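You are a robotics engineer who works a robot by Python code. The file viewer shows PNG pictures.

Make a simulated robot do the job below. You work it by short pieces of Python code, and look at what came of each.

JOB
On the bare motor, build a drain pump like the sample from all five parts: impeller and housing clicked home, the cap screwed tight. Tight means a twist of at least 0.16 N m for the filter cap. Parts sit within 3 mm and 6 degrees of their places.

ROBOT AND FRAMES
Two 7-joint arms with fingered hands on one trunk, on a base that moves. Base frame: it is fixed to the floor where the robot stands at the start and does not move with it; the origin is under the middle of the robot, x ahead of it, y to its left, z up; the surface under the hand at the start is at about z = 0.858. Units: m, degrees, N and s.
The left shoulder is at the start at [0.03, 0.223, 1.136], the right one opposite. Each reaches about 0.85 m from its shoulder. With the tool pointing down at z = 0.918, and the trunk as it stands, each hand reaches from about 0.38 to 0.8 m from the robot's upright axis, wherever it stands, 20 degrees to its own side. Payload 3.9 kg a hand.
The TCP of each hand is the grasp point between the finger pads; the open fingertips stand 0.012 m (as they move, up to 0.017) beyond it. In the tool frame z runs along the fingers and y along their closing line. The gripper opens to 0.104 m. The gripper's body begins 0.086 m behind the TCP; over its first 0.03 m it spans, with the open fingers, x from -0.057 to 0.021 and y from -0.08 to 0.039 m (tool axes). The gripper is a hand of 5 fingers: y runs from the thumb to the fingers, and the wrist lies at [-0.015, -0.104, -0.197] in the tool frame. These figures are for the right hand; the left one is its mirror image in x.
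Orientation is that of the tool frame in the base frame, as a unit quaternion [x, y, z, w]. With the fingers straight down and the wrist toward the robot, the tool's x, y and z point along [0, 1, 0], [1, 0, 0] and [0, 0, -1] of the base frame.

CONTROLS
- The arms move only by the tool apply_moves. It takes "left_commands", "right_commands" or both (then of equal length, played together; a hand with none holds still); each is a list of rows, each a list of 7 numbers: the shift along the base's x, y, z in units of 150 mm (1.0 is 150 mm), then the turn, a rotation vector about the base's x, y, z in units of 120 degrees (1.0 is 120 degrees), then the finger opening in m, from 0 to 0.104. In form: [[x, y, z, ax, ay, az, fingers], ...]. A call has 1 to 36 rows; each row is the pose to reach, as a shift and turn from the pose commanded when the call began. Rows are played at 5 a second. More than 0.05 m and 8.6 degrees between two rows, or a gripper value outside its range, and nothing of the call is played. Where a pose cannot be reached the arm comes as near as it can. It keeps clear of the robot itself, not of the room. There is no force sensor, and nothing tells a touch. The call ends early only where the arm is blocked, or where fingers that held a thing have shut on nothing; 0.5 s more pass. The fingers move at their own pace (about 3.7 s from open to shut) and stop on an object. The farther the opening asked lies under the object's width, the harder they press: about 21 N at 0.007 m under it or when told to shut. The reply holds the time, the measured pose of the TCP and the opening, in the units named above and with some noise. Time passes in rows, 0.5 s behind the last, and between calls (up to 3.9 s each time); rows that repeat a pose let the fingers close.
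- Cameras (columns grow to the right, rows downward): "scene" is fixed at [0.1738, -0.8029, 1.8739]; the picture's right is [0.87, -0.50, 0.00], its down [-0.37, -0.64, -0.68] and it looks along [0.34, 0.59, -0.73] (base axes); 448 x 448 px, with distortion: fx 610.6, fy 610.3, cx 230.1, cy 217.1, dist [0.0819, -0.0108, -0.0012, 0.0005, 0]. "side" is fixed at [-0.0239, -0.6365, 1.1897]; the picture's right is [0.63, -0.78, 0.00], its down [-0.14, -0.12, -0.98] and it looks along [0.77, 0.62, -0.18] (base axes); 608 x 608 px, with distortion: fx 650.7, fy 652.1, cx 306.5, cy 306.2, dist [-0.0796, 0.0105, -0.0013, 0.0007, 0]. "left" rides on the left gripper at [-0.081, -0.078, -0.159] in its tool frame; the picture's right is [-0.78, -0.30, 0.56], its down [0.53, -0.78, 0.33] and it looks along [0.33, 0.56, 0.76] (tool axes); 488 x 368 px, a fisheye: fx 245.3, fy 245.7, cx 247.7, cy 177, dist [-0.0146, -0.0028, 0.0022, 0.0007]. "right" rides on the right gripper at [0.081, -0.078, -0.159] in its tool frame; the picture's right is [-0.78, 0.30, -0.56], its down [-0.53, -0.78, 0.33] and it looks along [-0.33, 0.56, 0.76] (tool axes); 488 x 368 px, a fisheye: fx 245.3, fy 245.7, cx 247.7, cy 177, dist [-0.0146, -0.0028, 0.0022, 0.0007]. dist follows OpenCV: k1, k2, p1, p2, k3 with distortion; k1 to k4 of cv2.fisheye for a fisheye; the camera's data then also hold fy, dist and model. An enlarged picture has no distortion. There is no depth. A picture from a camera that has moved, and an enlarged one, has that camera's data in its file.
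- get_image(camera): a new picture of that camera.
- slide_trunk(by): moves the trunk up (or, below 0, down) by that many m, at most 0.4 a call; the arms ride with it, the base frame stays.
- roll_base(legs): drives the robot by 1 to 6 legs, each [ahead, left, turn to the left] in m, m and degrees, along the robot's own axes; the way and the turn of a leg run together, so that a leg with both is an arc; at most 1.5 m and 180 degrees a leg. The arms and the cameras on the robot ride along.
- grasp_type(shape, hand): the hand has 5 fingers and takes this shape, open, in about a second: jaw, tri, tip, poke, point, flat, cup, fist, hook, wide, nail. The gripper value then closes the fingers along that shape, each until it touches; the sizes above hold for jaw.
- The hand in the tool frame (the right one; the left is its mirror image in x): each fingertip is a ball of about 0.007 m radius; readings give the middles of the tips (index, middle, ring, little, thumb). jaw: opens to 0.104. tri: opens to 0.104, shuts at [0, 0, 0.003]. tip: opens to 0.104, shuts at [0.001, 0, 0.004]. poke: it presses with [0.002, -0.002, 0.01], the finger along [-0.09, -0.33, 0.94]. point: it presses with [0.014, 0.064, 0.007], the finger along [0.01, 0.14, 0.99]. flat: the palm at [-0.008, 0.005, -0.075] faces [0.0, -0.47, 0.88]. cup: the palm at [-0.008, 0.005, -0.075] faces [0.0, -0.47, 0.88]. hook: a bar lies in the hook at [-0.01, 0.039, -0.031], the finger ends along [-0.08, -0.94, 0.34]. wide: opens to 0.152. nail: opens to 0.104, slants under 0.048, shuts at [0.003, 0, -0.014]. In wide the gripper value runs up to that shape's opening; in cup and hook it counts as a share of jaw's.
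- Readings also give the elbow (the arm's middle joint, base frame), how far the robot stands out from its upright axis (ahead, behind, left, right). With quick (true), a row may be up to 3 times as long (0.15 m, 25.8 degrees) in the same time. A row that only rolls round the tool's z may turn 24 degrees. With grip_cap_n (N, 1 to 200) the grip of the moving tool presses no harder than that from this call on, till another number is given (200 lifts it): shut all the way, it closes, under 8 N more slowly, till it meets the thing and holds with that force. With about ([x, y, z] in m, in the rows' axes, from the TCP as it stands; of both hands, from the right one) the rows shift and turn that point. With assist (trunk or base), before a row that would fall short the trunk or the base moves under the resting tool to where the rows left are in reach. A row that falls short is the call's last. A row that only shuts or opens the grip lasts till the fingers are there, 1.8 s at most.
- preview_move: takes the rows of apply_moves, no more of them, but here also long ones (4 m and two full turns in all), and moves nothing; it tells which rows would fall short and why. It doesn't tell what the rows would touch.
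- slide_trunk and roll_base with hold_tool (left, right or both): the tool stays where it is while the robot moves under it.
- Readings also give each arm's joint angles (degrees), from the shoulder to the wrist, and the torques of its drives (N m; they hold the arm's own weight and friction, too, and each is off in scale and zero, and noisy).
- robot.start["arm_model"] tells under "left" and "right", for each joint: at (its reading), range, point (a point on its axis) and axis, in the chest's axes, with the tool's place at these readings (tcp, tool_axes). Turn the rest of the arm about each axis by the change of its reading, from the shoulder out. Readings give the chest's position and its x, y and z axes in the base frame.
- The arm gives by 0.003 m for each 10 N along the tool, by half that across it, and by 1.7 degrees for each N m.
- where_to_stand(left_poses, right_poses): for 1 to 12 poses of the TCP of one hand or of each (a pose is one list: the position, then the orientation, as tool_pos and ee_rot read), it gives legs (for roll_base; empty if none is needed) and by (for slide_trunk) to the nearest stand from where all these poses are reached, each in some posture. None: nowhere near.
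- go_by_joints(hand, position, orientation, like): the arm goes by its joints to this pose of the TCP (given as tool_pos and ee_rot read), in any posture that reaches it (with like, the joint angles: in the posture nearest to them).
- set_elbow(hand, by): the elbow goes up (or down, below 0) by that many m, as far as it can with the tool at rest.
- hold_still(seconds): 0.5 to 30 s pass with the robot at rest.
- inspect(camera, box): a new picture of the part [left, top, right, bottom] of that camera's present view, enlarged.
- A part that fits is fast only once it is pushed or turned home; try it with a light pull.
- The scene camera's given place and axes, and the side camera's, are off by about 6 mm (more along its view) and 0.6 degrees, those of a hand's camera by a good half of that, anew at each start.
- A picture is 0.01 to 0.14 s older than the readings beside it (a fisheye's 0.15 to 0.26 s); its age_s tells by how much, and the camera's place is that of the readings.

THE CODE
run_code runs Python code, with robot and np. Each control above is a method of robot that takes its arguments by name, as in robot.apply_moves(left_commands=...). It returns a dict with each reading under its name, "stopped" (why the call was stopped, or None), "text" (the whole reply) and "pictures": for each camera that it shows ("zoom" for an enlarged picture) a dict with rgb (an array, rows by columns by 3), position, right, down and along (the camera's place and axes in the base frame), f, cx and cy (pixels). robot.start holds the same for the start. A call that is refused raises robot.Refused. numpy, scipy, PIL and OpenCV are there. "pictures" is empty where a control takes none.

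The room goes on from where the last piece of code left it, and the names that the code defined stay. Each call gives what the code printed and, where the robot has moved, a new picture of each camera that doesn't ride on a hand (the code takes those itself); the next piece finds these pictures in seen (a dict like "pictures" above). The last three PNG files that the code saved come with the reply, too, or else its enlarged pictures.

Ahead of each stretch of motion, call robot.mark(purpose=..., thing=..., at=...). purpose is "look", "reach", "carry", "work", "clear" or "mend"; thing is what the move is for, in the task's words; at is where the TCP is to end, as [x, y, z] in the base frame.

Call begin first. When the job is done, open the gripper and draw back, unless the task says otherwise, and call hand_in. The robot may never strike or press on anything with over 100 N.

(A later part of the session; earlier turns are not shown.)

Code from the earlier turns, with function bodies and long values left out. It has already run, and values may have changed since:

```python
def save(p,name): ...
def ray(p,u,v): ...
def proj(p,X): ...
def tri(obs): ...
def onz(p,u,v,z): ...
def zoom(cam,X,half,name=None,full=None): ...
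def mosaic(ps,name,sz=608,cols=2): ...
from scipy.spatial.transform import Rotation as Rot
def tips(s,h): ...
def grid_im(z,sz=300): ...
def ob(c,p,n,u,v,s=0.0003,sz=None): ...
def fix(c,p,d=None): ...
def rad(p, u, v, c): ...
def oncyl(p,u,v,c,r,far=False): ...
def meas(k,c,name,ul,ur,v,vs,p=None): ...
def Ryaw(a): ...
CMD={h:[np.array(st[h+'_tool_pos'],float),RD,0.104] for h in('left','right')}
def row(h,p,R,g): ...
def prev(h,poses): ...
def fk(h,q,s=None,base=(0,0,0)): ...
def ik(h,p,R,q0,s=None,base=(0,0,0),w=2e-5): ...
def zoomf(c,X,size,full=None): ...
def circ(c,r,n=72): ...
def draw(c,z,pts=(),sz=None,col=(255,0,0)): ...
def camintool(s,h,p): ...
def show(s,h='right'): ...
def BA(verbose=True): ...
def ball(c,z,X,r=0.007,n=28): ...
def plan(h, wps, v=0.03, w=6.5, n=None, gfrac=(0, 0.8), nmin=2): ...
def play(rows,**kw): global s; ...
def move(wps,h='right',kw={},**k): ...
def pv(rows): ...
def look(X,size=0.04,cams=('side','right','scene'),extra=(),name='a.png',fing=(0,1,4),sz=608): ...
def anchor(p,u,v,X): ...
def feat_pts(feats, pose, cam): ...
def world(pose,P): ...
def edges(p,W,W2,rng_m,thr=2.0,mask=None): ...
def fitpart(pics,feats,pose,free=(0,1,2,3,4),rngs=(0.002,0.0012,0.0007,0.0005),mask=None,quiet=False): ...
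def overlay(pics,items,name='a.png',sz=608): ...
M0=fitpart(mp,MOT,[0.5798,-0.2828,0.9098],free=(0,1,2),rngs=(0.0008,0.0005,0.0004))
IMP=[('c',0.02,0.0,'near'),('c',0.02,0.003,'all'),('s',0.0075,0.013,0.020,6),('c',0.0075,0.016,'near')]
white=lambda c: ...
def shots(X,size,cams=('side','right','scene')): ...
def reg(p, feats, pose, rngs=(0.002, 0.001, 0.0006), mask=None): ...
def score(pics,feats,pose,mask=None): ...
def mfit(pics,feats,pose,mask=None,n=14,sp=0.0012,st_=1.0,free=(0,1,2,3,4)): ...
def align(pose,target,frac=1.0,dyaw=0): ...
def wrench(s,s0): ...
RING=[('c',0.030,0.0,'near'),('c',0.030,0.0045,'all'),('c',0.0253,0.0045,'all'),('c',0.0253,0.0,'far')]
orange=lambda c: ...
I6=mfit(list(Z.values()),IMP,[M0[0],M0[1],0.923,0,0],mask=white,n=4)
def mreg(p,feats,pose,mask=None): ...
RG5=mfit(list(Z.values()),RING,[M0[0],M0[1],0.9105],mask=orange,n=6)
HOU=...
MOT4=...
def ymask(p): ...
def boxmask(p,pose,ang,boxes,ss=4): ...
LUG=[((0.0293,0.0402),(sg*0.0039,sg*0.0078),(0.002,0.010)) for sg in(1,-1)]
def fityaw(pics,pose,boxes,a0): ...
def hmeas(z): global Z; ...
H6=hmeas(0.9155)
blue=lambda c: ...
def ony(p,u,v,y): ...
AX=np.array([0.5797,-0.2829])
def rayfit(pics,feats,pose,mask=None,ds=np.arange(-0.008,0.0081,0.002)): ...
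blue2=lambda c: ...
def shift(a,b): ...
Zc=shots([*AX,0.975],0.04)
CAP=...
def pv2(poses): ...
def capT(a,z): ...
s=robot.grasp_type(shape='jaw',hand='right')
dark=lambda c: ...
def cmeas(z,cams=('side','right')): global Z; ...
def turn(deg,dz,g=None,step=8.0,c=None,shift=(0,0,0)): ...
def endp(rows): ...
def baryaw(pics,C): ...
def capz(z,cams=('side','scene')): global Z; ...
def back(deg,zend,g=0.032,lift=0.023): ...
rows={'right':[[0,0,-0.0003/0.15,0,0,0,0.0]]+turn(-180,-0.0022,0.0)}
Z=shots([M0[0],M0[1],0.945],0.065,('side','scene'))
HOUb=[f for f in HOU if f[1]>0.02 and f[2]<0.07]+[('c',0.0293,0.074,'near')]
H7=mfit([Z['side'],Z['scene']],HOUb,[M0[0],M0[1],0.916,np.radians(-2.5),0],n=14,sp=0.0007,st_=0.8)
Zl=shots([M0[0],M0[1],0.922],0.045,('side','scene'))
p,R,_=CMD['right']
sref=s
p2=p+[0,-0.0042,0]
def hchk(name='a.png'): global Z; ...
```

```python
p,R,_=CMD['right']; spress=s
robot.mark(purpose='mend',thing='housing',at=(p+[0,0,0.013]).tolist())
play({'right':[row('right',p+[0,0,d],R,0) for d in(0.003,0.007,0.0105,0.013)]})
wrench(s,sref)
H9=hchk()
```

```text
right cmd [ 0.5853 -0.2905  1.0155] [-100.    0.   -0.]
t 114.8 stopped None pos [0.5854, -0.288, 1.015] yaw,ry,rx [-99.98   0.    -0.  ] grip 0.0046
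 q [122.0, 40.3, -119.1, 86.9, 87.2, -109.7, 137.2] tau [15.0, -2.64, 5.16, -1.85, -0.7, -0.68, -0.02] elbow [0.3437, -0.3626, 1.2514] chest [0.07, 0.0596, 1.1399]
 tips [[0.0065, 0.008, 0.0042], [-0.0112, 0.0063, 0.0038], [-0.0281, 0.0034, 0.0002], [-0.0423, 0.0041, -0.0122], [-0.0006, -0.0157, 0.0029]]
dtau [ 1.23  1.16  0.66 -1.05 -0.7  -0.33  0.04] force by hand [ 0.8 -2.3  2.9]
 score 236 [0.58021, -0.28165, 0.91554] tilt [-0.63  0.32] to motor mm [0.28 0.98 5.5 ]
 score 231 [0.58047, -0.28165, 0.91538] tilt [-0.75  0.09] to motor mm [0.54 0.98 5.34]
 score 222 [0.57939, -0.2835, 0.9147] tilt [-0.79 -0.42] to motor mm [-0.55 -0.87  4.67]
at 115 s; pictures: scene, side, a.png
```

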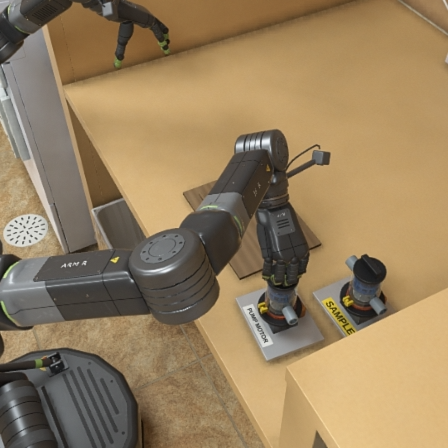

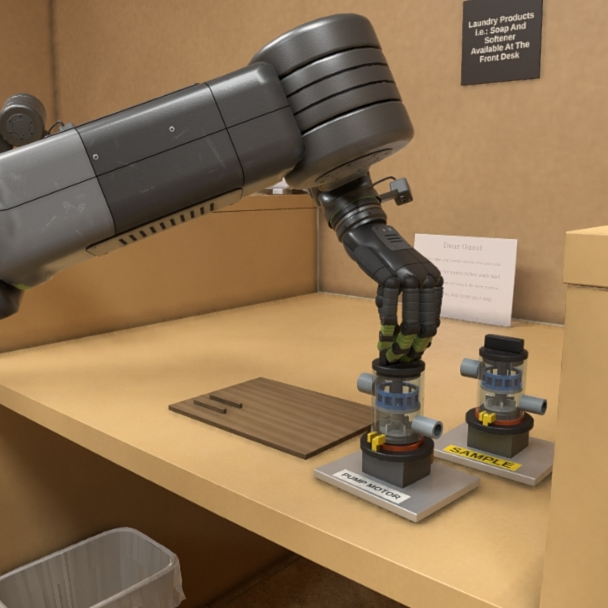

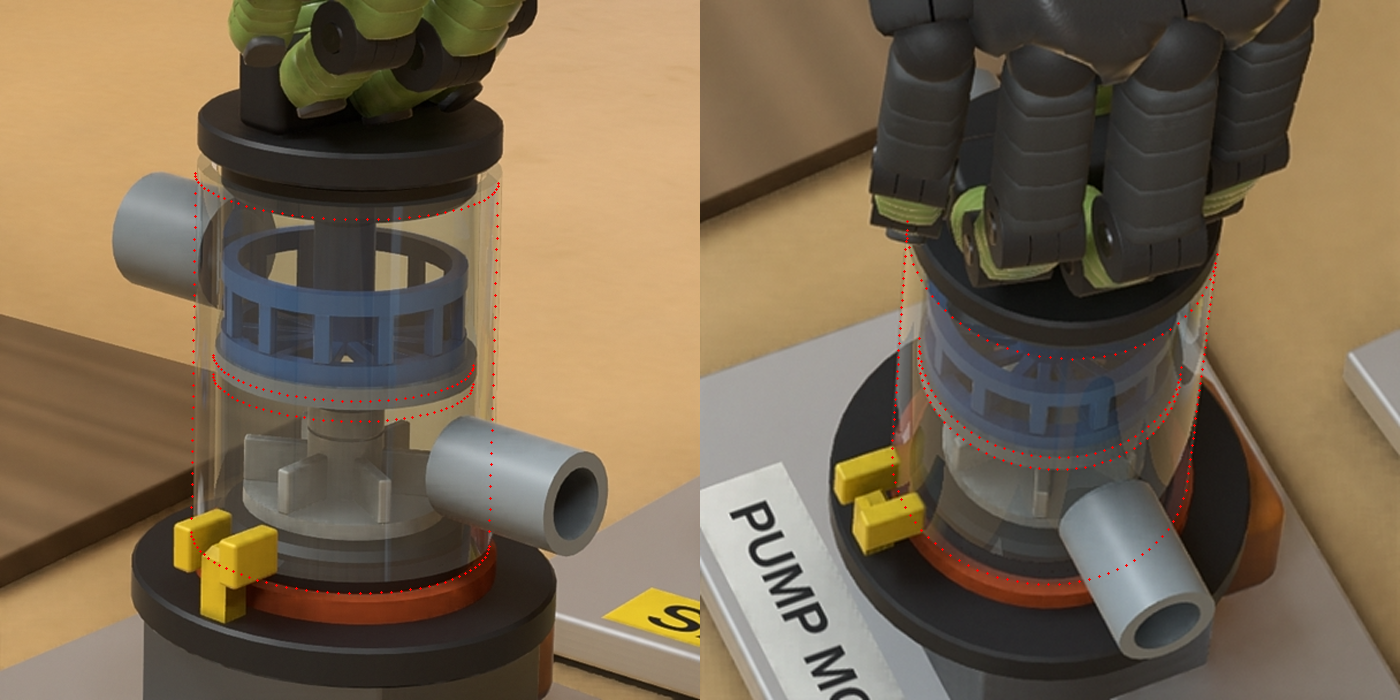

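```python
p,R,_=CMD['right']
robot.mark(purpose='mend',thing='housing',at=(p+[0,0,0.011]).tolist())
play({'right':[row('right',p+[0,0,d],R,0) for d in(0.002,0.0055,0.009,0.011,0.011)]})
def hchk(z=0.9152,name='a.png'):
    global Z
    Z=shots([M0[0],M0[1],z+0.04],0.07,('side','scene'))
    H=mfit([Z['side'],Z['scene']],HOUb,[M0[0],M0[1],z,0,0],n=12,sp=0.0012,st_=1.0)
    print('lug',fityaw([Z['side'],Z['scene']],H,LUG,172))
    overlay(list(Z.values()),[(HOUb,H)],name,700); return H
H10=hchk(0.929)
```

```text
right cmd [ 0.5853 -0.2905  1.0265] [-100.    0.   -0.]
t 115.9 stopped None pos [0.5853, -0.2903, 1.0258] yaw,ry,rx [-99.98   0.    -0.  ] grip 0.0051
 q [122.9, 40.3, -118.6, 86.4, 87.4, -110.8, 136.3] tau [15.44, -3.63, 5.38, -1.88, -0.63, -0.77, -0.06] elbow [0.3436, -0.3623, 1.2546] chest [0.0699, 0.0596, 1.1399]
 tips [[0.0039, 0.0084, 0.003], [-0.0099, 0.0058, 0.0044], [-0.0281, 0.0034, 0.0002], [-0.0423, 0.0041, -0.0122], [0.0007, -0.0147, 0.003]]
 score 326 [0.57677, -0.28074, 0.9297] tilt [1.5  1.22] to motor mm [-3.16  1.88 19.67]
 score 323 [0.57677, -0.28077, 0.9297] tilt [1.48 1.22] to motor mm [-3.16  1.86 19.66]
 score 310 [0.57692, -0.281, 0.92971] tilt [1.28 1.08] to motor mm [-3.01  1.63 19.67]
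lug [(np.float64(169.0), np.float64(0.86)), (np.float64(169.2), np.float64(0.92))]
at 116 s; pictures: scene, side, a.png
```

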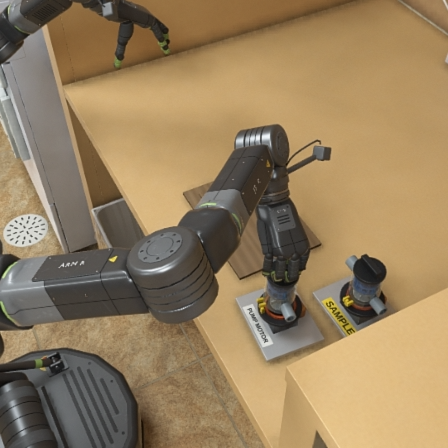

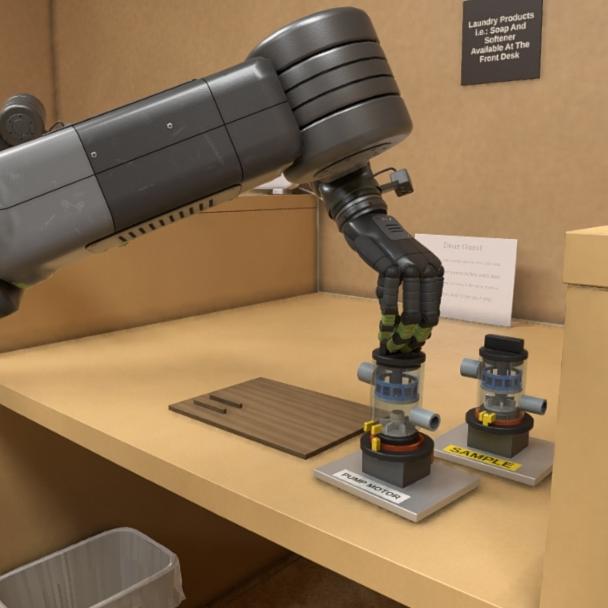

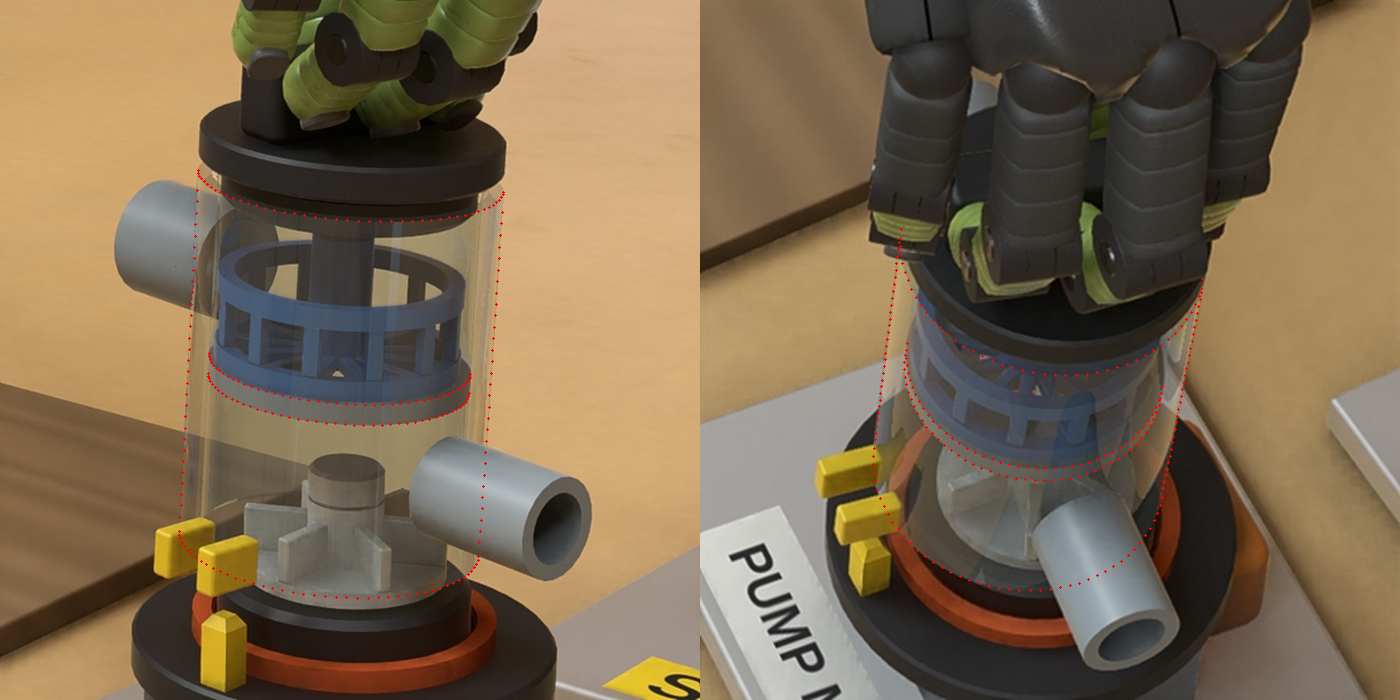

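```python
def lev(H): q=H.copy(); q[3:]-=np.radians([0.2,-0.13]); return q
HX=H6[:2]
p,R=align(lev(H10),[*HX,0.9252],dyaw=3.6)
robot.mark(purpose='mend',thing='housing',at=(p-[0,0,0.010]).tolist())
move([(p,R,None)],n=4)
H11=hchk(0.9252)
```

```text
right cmd [ 0.5865 -0.2899  1.0224] [-96.42  -1.42  -1.21]
t 117.1 stopped None pos [0.5867, -0.2901, 1.0224] yaw,ry,rx [-96.67  -1.55  -1.01] grip 0.0047
 q [123.1, 41.2, -118.8, 89.3, 84.9, -109.2, 135.8] tau [15.86, -2.85, 5.15, -1.89, -0.81, -0.57, -0.06] elbow [0.3375, -0.3656, 1.2539] chest [0.0698, 0.0594, 1.1399]
 tips [[0.0053, 0.0072, 0.0042], [-0.0114, 0.0064, 0.0038], [-0.0281, 0.0034, 0.0002], [-0.0423, 0.0041, -0.0122], [-0.0003, -0.0151, 0.0015]]
 score 307 [0.58123, -0.28143, 0.92605] tilt [ 1.2  -0.75] to motor mm [ 1.29  1.19 16.02]
 score 301 [0.58113, -0.28165, 0.926] tilt [ 0.93 -0.64] to motor mm [ 1.2   0.98 15.97]
 score 297 [0.58117, -0.28123, 0.92606] tilt [ 1.34 -0.71] to motor mm [ 1.23  1.4  16.03]
lug [(np.float64(172.4), np.float64(0.85)), (np.float64(173.8), np.float64(0.92))]
at 117 s; pictures: scene, side, a.png
```

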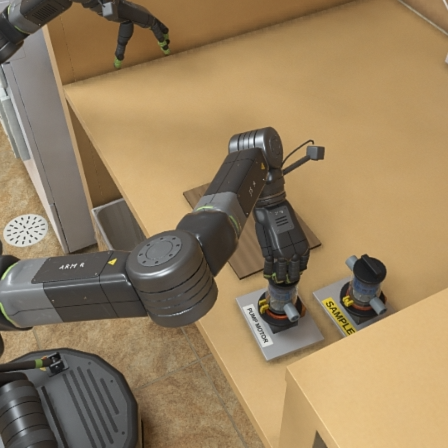

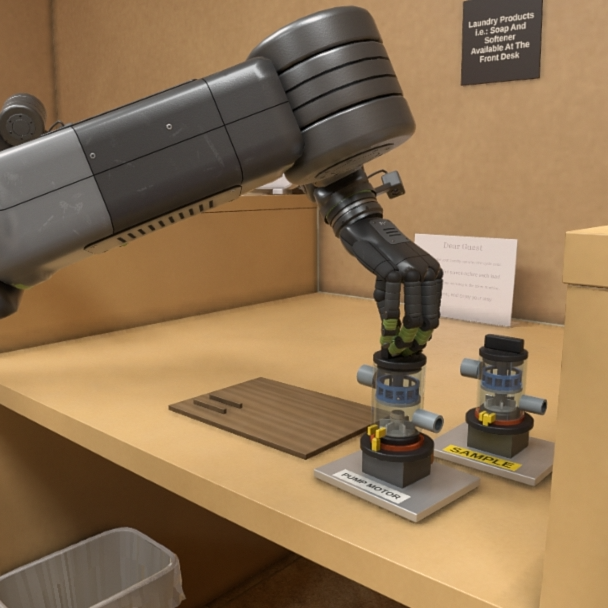

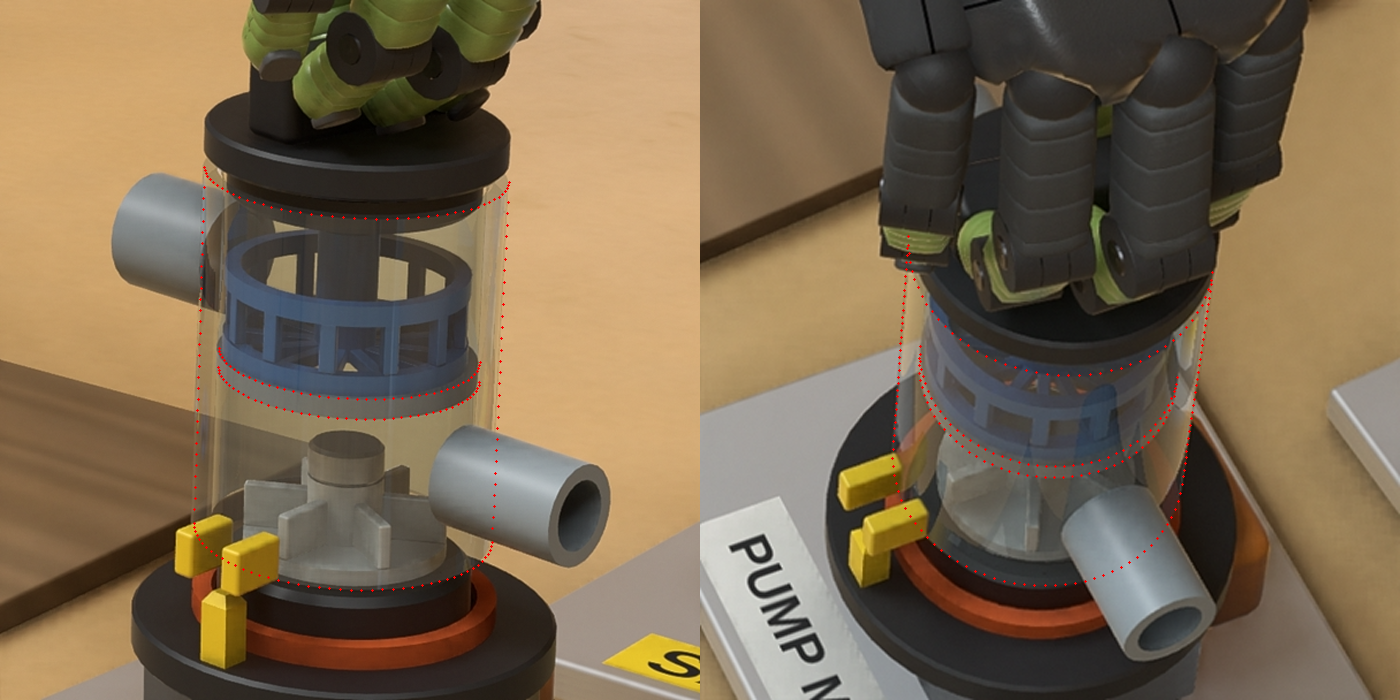

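```python
t=H11[:3]+0.7*(np.array([*HX,0.9245])-H11[:3]); t[2]=0.9245
p,R=align(lev(H11),t,frac=0.7,dyaw=-0.2)
robot.mark(purpose='mend',thing='housing',at=(p-[0,0,0.008]).tolist())
sref=s
play({'right':[row('right',p-[0,0,d],R,0) for d in(-0.0005,0.0005,0.002,0.004,0.0065,0.008)]})
wrench(s,sref)
H12=hchk(0.917)
```

```text
right cmd [ 0.5862 -0.2897  1.0129] [-96.6   -0.99  -1.92]
t 118.6 stopped None pos [0.5857, -0.2897, 1.0128] yaw,ry,rx [-96.67  -0.92  -2.01] grip 0.0047
 q [122.0, 40.8, -119.2, 89.7, 84.3, -109.1, 136.5] tau [14.94, -3.68, 5.39, -2.13, -0.7, -0.71, -0.03] elbow [0.3427, -0.3641, 1.2492] chest [0.0699, 0.0595, 1.1399]
 tips [[0.0053, 0.0072, 0.0042], [-0.0114, 0.0064, 0.0038], [-0.0281, 0.0034, 0.0002], [-0.0423, 0.0041, -0.0122], [-0.0003, -0.0151, 0.0015]]
dtau [-0.92 -0.83  0.24 -0.24  0.11 -0.14  0.03] force by hand [-0.6  0.1 -0. ]
 score 328 [0.5791, -0.2828, 0.91683] tilt [ 0.54 -0.15] to motor mm [-0.83 -0.18  6.79]
 score 326 [0.57916, -0.28285, 0.91685] tilt [ 0.5  -0.21] to motor mm [-0.78 -0.22  6.81]
 score 326 [0.57914, -0.28285, 0.91685] tilt [ 0.5 -0.2] to motor mm [-0.79 -0.22  6.81]
lug [(np.float64(173.2), np.float64(0.83)), (np.float64(174.2), np.float64(0.88))]
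at 119 s; pictures: scene, side, a.png
```

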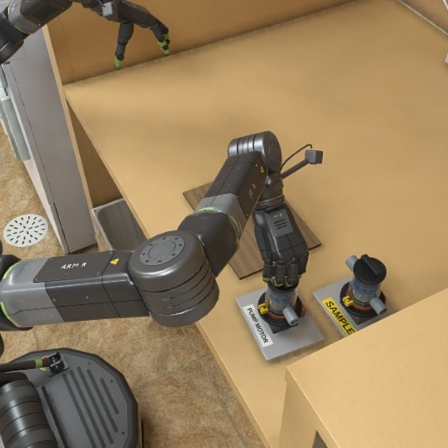

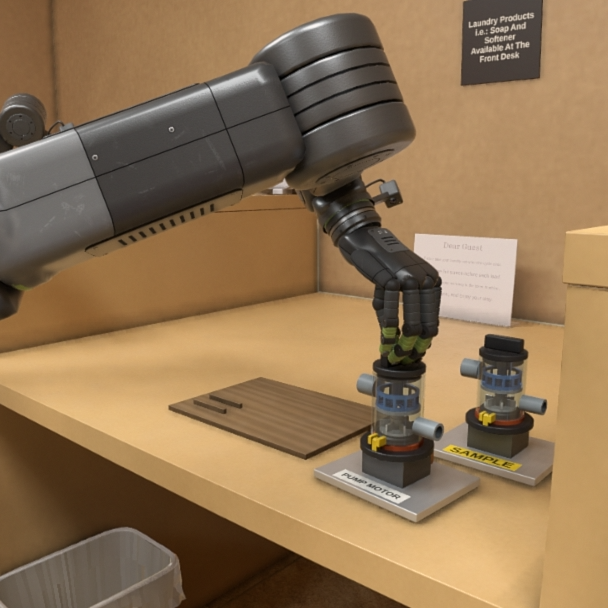

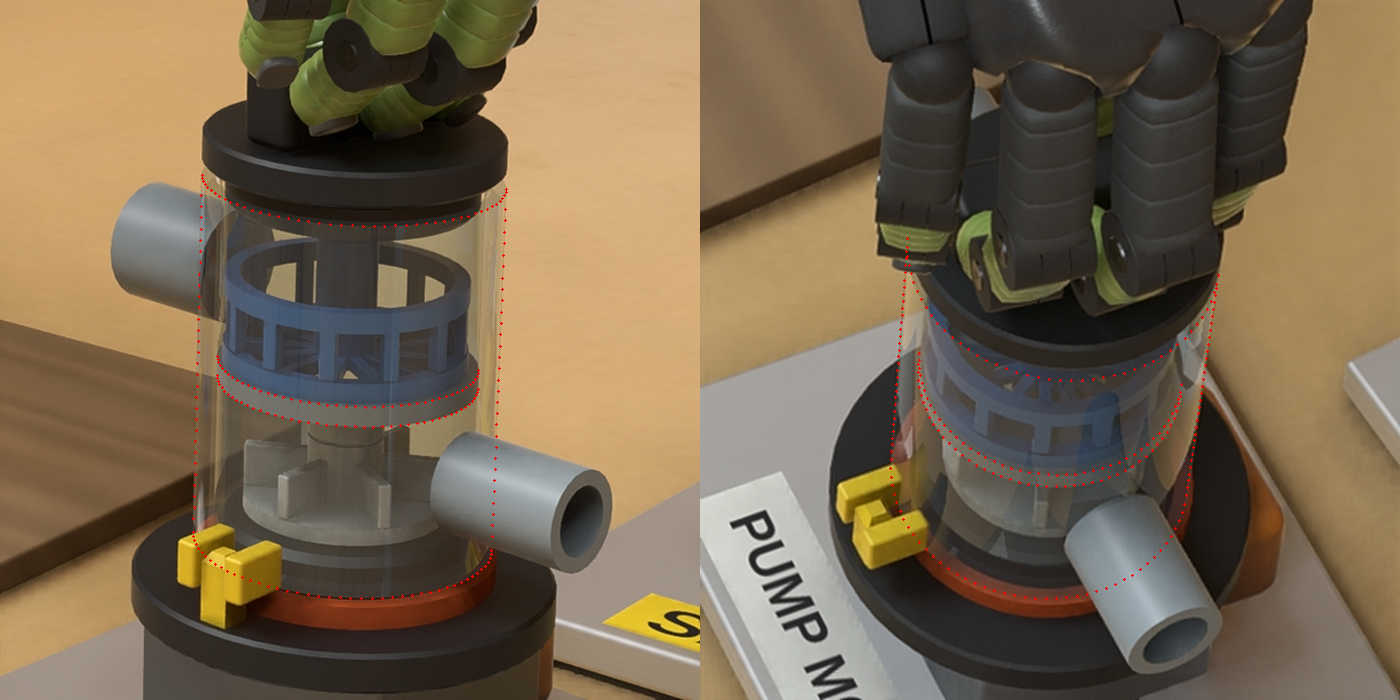

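```python
p,R,_=CMD['right']; p=p+[0.0006,0.0004,0]; R=Rot.from_euler('z',-0.6,degrees=True)*R
robot.mark(purpose='mend',thing='housing',at=(p-[0,0,0.011]).tolist())
sref=s
play({'right':[row('right',p-[0,0,d],R,0) for d in(0.001,0.0035,0.0065,0.009,0.011)]})
wrench(s,sref)
H13=hchk(0.915)
```

```text
right cmd [ 0.5868 -0.2893  1.0019] [-97.2   -0.97  -1.93]
t 119.8 stopped None pos [0.5866, -0.2898, 1.0108] yaw,ry,rx [-97.36  -1.24  -2.15] grip 0.0045
 q [121.2, 40.4, -119.0, 89.0, 84.0, -108.9, 137.1] tau [6.78, -2.59, 2.07, 0.22, 1.0, 0.8, -0.22] elbow [0.3414, -0.3622, 1.2443] chest [0.0674, 0.0597, 1.1385]
 tips [[0.0053, 0.0072, 0.0042], [-0.0114, 0.0064, 0.0038], [-0.0268, 0.0035, -0.0001], [-0.0423, 0.0041, -0.0122], [-0.0003, -0.0151, 0.0015]]
dtau [-8.16  1.09 -3.32  2.35  1.7   1.51 -0.19] force by hand [  0.4   1.6 -17.6]
 score 314 [0.5801, -0.28198, 0.91469] tilt [ 0.14 -0.09] to motor mm [0.17 0.65 4.66]
 score 314 [0.58011, -0.28199, 0.9147] tilt [ 0.13 -0.09] to motor mm [0.18 0.63 4.66]
 score 314 [0.58014, -0.28201, 0.91471] tilt [ 0.1  -0.14] to motor mm [0.21 0.62 4.68]
lug [(np.float64(174.4), np.float64(0.83)), (np.float64(174.6), np.float64(0.89))]
at 120 s; pictures: scene, side, a.png
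```

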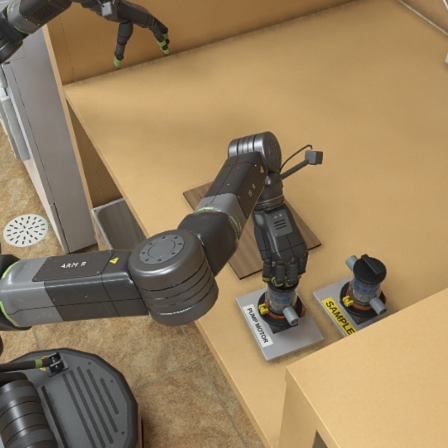

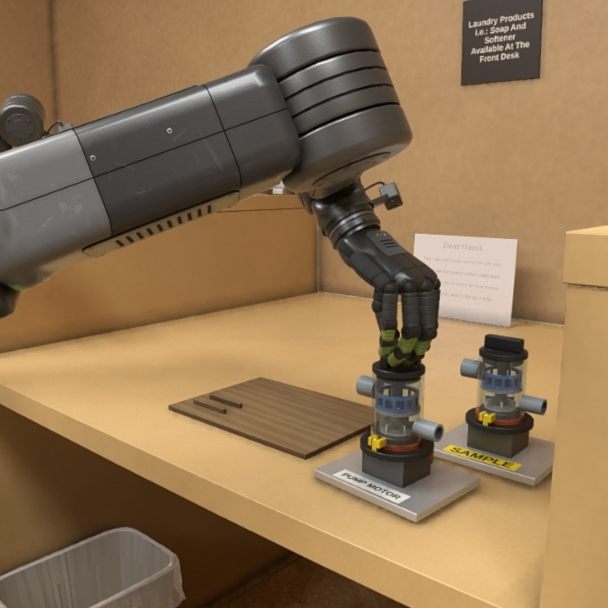

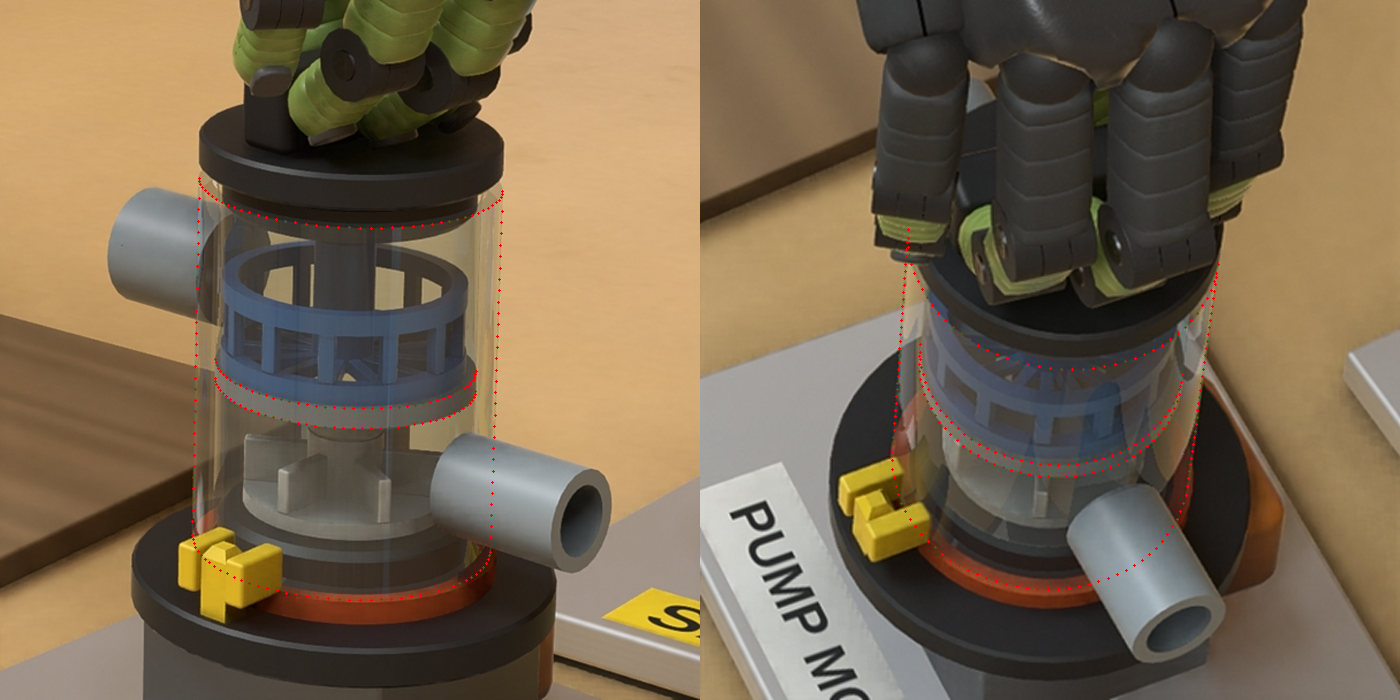

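```python
Zn=shots([*AX,0.975],0.04,('side','scene'))
ims=[]
for c in('side','scene'):
    A=np.asarray(Zc[c]['rgb'],float).mean(2);B=np.asarray(Zn[c]['rgb'],float).mean(2); print(Zc[c]['cx'],Zn[c]['cx'])
    ims.append(np.clip(128+3*(B-A),0,255)[...,None].repeat(3,2))
mosaic(ims,'a.png',700,2)
mfit([Zc['side'],Zc['scene']],HOUb,H6,n=2,sp=0.0003)
mfit([Zn['side'],Zn['scene']],HOUb,H13,n=2,sp=0.0003)
```

```text
-495.1 -495.1
-329.9 -329.9
 score 262 [0.57973, -0.28282, 0.91497] tilt [ 0.1  -0.08] to motor mm [-0.2  -0.19  4.94]
 score 262 [0.57976, -0.28283, 0.91496] tilt [ 0.09 -0.1 ] to motor mm [-0.17 -0.21  4.93]
 score 285 [0.58015, -0.28201, 0.91462] tilt [ 0.06 -0.09] to motor mm [0.22 0.62 4.59]
 score 285 [0.58015, -0.28201, 0.91462] tilt [ 0.06 -0.08] to motor mm [0.22 0.62 4.59]
at 120 s; pictures: a.png
```

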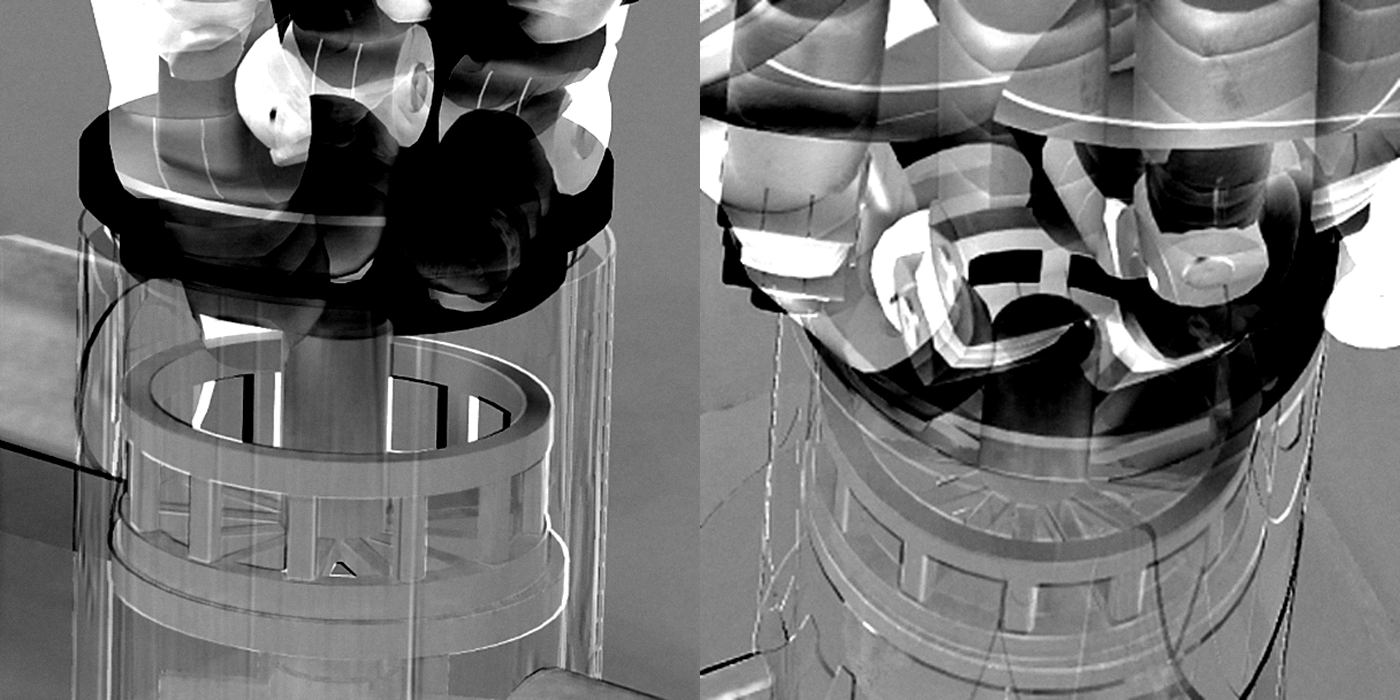

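```python
p,R,_=CMD['right']
robot.mark(purpose='mend',thing='housing',at=(p+[0,0,0.0115]).tolist())
play({'right':[row('right',p+[0,0,d],R,0) for d in(0.003,0.0065,0.0095,0.0115)]})
wrench(s,sref)
H14=hchk(0.9163)
```

```text
right cmd [ 0.5868 -0.2893  1.0134] [-97.2   -0.97  -1.93]
t 121.0 stopped None pos [0.5867, -0.29, 1.0126] yaw,ry,rx [-97.12  -0.69  -1.88] grip 0.0045
 q [122.6, 40.3, -120.3, 89.2, 85.2, -108.6, 136.8] tau [15.91, -3.61, 5.8, -1.8, -0.7, -0.72, 0.0] elbow [0.3446, -0.3625, 1.2532] chest [0.0693, 0.0603, 1.1381]
 tips [[0.0053, 0.0072, 0.0042], [-0.0114, 0.0074, 0.0041], [-0.027, 0.0049, -0.0002], [-0.0423, 0.0041, -0.0122], [-0.0003, -0.0151, 0.0015]]
dtau [ 0.97  0.07  0.41  0.33  0.   -0.01  0.03] force by hand [-0.1  0.7  1.4]
 score 320 [0.57995, -0.28209, 0.91516] tilt [0.93 0.02] to motor mm [0.02 0.54 5.12]
 score 320 [0.57995, -0.2821, 0.91515] tilt [0.92 0.03] to motor mm [0.02 0.53 5.12]
 score 319 [0.57989, -0.28209, 0.91514] tilt [0.92 0.1 ] to motor mm [-0.04  0.54  5.1 ]
lug [(np.float64(174.4), np.float64(0.83)), (np.float64(175.4), np.float64(0.86))]
at 121 s; pictures: scene, side, a.png
```

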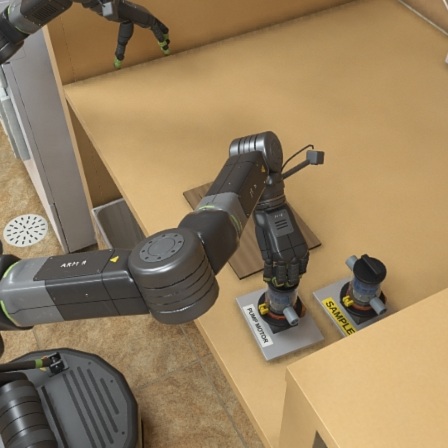

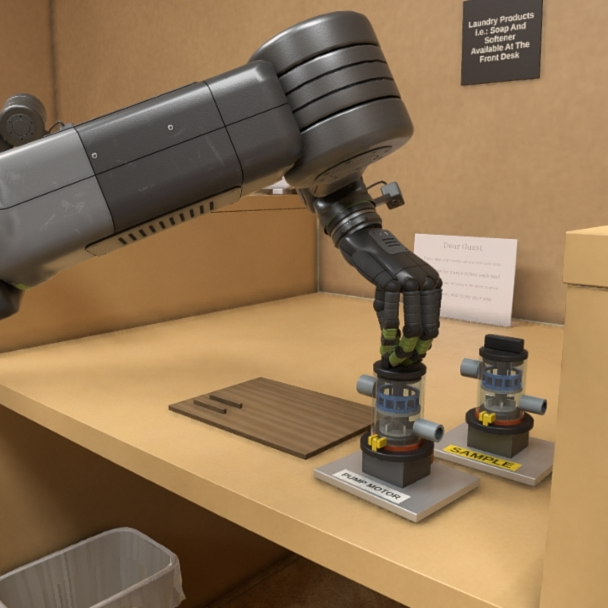

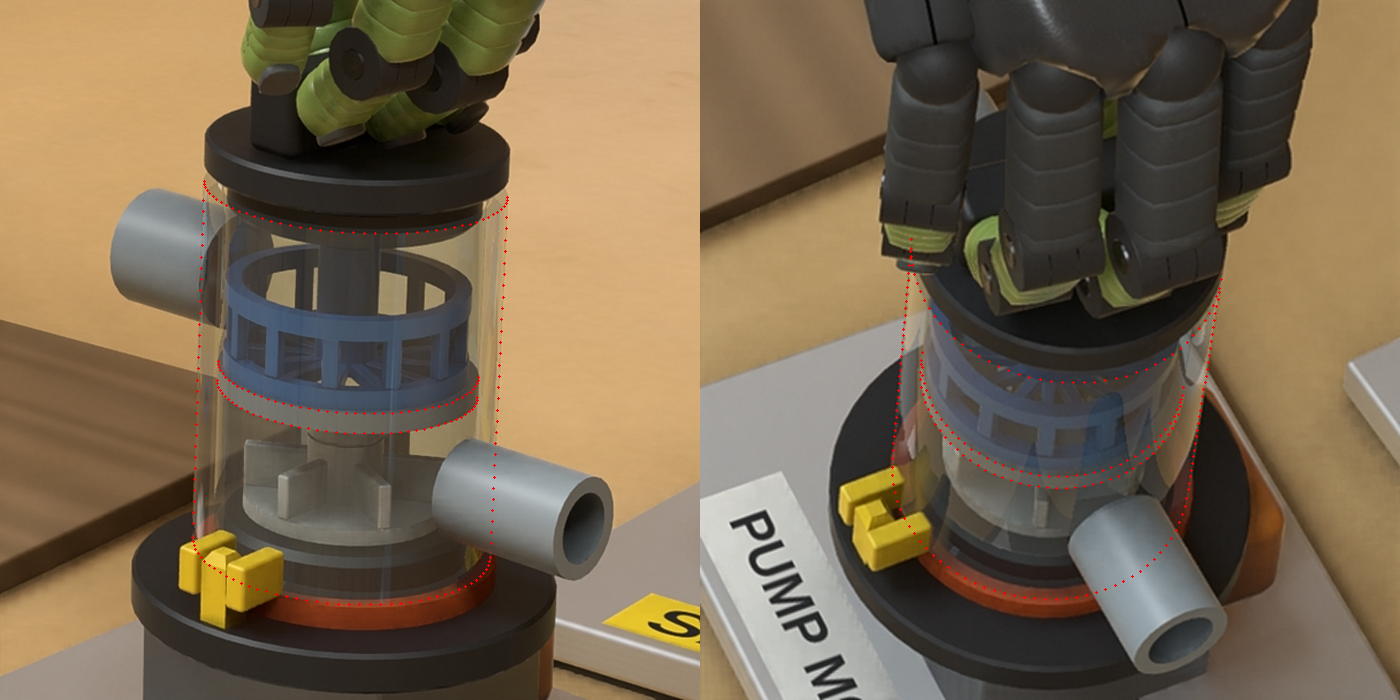

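```python
p,R,_=CMD['right']
robot.mark(purpose='mend',thing='housing',at=(p+[0,0,0.055]).tolist())
move([(p+[0,0,0.055],R,None)],v=0.012)
H15=hchk(0.971)
```

```text
right cmd [ 0.5868 -0.2893  1.0684] [-97.2   -0.97  -1.93]
t 122.8 stopped None pos [0.5863, -0.2893, 1.0683] yaw,ry,rx [-97.12  -0.8   -1.89] grip 0.0045
 q [130.4, 38.1, -122.9, 86.2, 89.7, -110.9, 132.1] tau [15.16, -4.14, 5.21, -2.9, -0.83, -0.66, -0.03] elbow [0.3317, -0.3526, 1.2836] chest [0.0716, 0.0587, 1.1369]
 tips [[0.0053, 0.0072, 0.0042], [-0.0114, 0.0074, 0.0041], [-0.0271, 0.005, 0.001], [-0.0423, 0.0041, -0.0122], [-0.0007, -0.0147, 0.002]]
 score 325 [0.58074, -0.28236, 0.97179] tilt [ 0.39 -1.23] to motor mm [ 0.81  0.27 61.75]
 score 324 [0.5807, -0.28239, 0.97177] tilt [ 0.35 -1.18] to motor mm [ 0.76  0.23 61.73]
 score 323 [0.58071, -0.28238, 0.97178] tilt [ 0.36 -1.2 ] to motor mm [ 0.78  0.24 61.75]
lug [(np.float64(174.4), np.float64(0.86)), (np.float64(174.8), np.float64(0.9))]
at 123 s; pictures: scene, side, a.png
```

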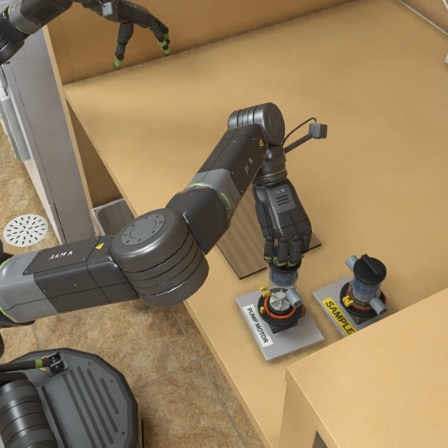

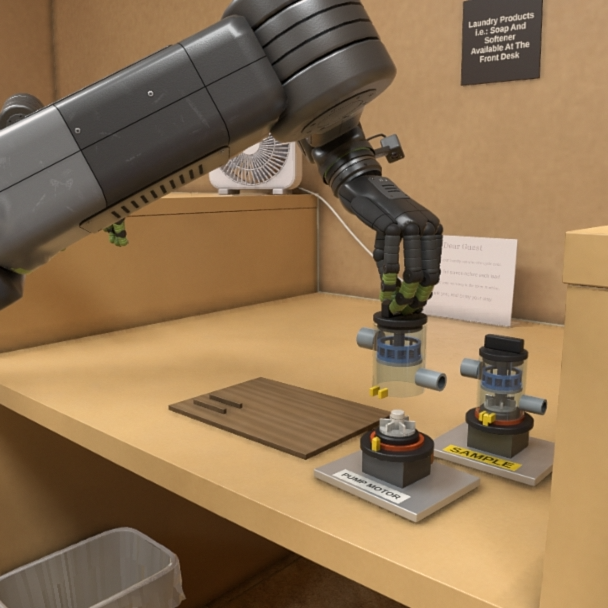

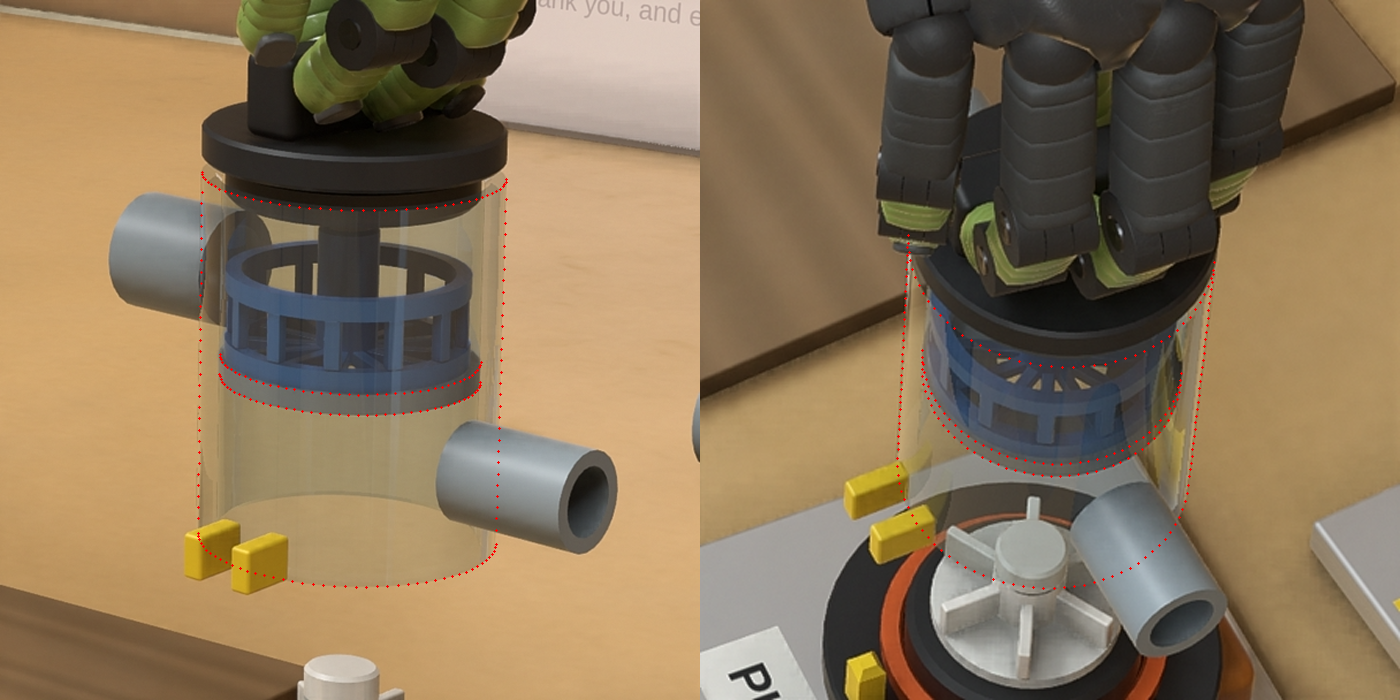

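```python
Zq=shots([M0[0],M0[1],0.925],0.05,('side','scene'))
mfit(list(Zq.values()),IMP,I6,mask=white,n=1); mfit(list(Zq.values()),RING,RG5,mask=orange,n=1)
p,R=align(lev(H15),[*HX,0.9245],frac=0.8,dyaw=-1.6)
robot.mark(purpose='mend',thing='housing',at=(p-[0,0,0.0095]).tolist())
rows=plan('right',[(p+[0,0,0.015],R,None),(p,R,None)],v=0.011,w=30); rows.append(rows[-1])
play({'right':rows})
H16=hchk(0.9245)
```

```text
score 246 [0.57973, -0.28283, 0.92326] tilt [-0.11 -0.03] to motor mm [-0.2  -0.21 13.22]
 score 181 [0.57983, -0.28286, 0.91032] tilt [ 0.02 -0.09] to motor mm [-0.1  -0.23  0.28]
right cmd [ 0.5871 -0.2896  1.021 ] [-98.77  -0.03  -2.08]
t 125.0 stopped None pos [0.5875, -0.2896, 1.0215] yaw,ry,rx [-98.83   0.05  -2.18] grip 0.0052
 q [125.0, 38.0, -123.4, 86.7, 88.4, -108.5, 136.4] tau [15.13, -3.06, 5.02, -2.29, -0.74, -0.62, -0.01] elbow [0.3444, -0.3517, 1.2636] chest [0.0716, 0.0587, 1.1369]
 tips [[0.0016, 0.008, 0.004], [-0.0103, 0.0062, 0.0036], [-0.0274, 0.0036, 0.0003], [-0.0423, 0.0041, -0.0122], [-0.0007, -0.0147, 0.002]]
 score 326 [0.5804, -0.28319, 0.92448] tilt [-0.55 -0.17] to motor mm [ 0.47 -0.56 14.45]
 score 324 [0.58037, -0.28315, 0.92448] tilt [-0.51 -0.14] to motor mm [ 0.43 -0.52 14.44]
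 score 323 [0.58037, -0.28315, 0.92448] tilt [-0.5  -0.15] to motor mm [ 0.44 -0.52 14.45]
lug [(np.float64(168.8), np.float64(0.87)), (np.float64(169.8), np.float64(0.93))]
at 125 s; pictures: scene, side, a.png
```

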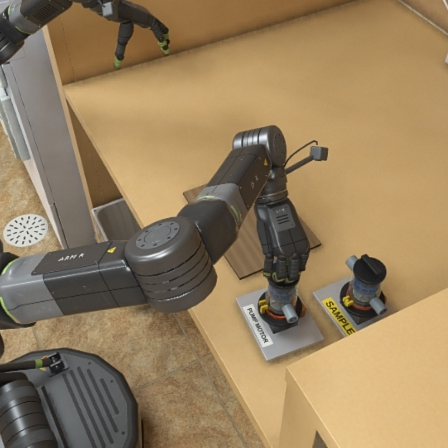

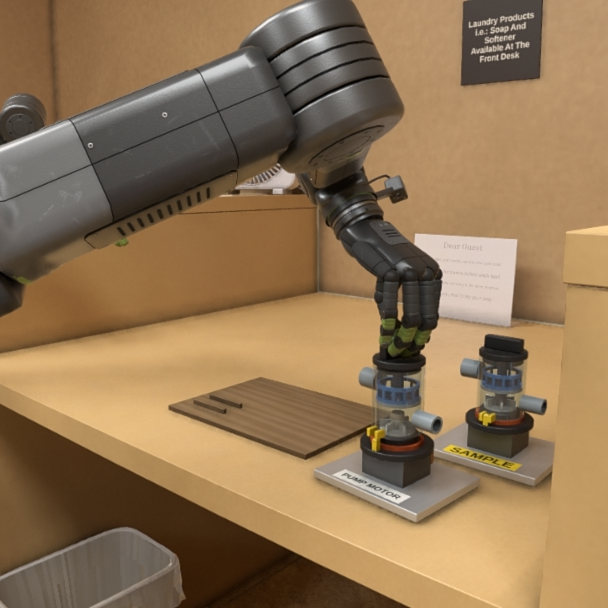

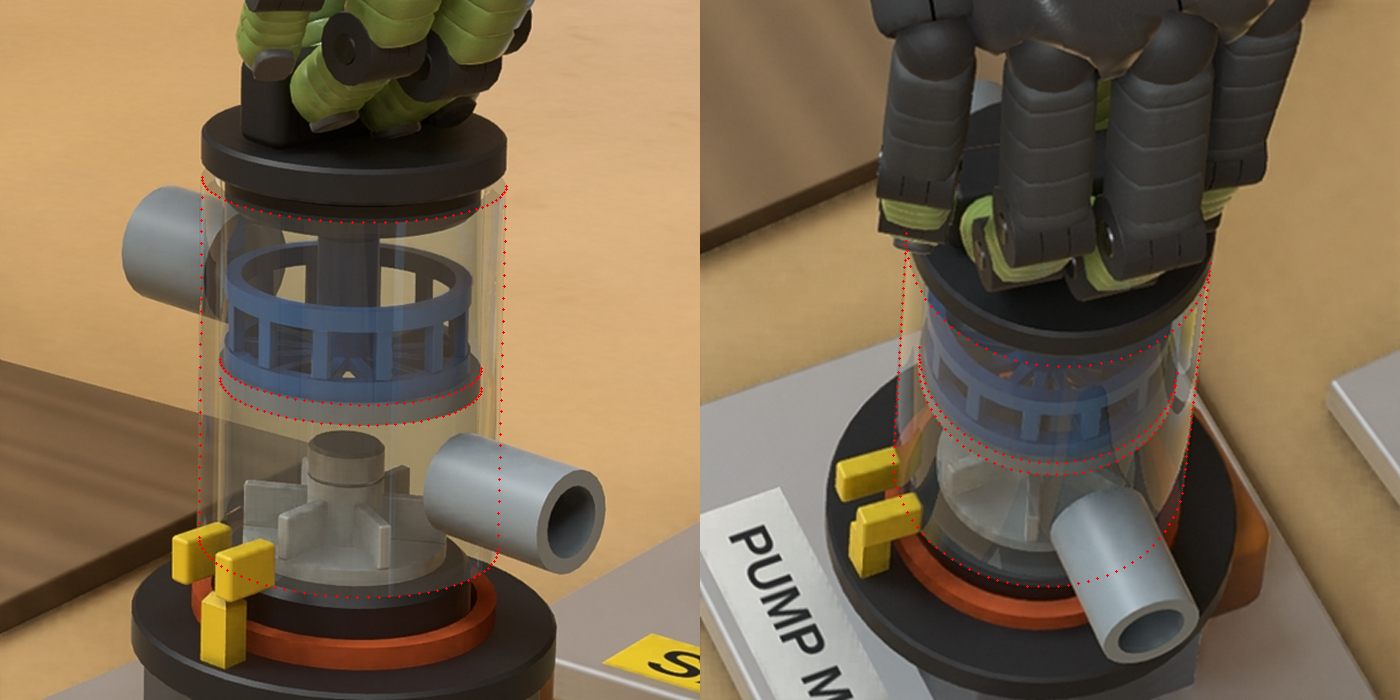

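```python
s=robot.hold_still(seconds=0.5); show(s)
H17=hchk(0.9245)
```

```text
t 125.5 stopped None pos [0.5875, -0.2896, 1.0215] yaw,ry,rx [-98.83   0.05  -2.18] grip 0.0052
 q [125.0, 38.1, -123.4, 86.7, 88.4, -108.5, 136.4] tau [15.68, -3.06, 4.88, -2.35, -0.69, -0.73, 0.0] elbow [0.3444, -0.3517, 1.2636] chest [0.0716, 0.0587, 1.1369]
 tips [[0.0034, 0.0087, 0.0039], [-0.0103, 0.0062, 0.0036], [-0.0274, 0.0036, 0.0003], [-0.0423, 0.0041, -0.0122], [-0.0007, -0.0147, 0.002]]
 score 286 [0.58265, -0.28246, 0.92409] tilt [ 0.26 -1.09] to motor mm [ 2.71  0.17 14.05]
 score 278 [0.58254, -0.28236, 0.92392] tilt [ 0.18 -0.79] to motor mm [ 2.61  0.27 13.88]
 score 277 [0.58139, -0.28303, 0.92319] tilt [-1.15  1.02] to motor mm [ 1.46 -0.41 13.16]
lug [(np.float64(175.4), np.float64(0.85)), (np.float64(176.0), np.float64(0.92))]
at 127 s; pictures: scene, side, a.png
```

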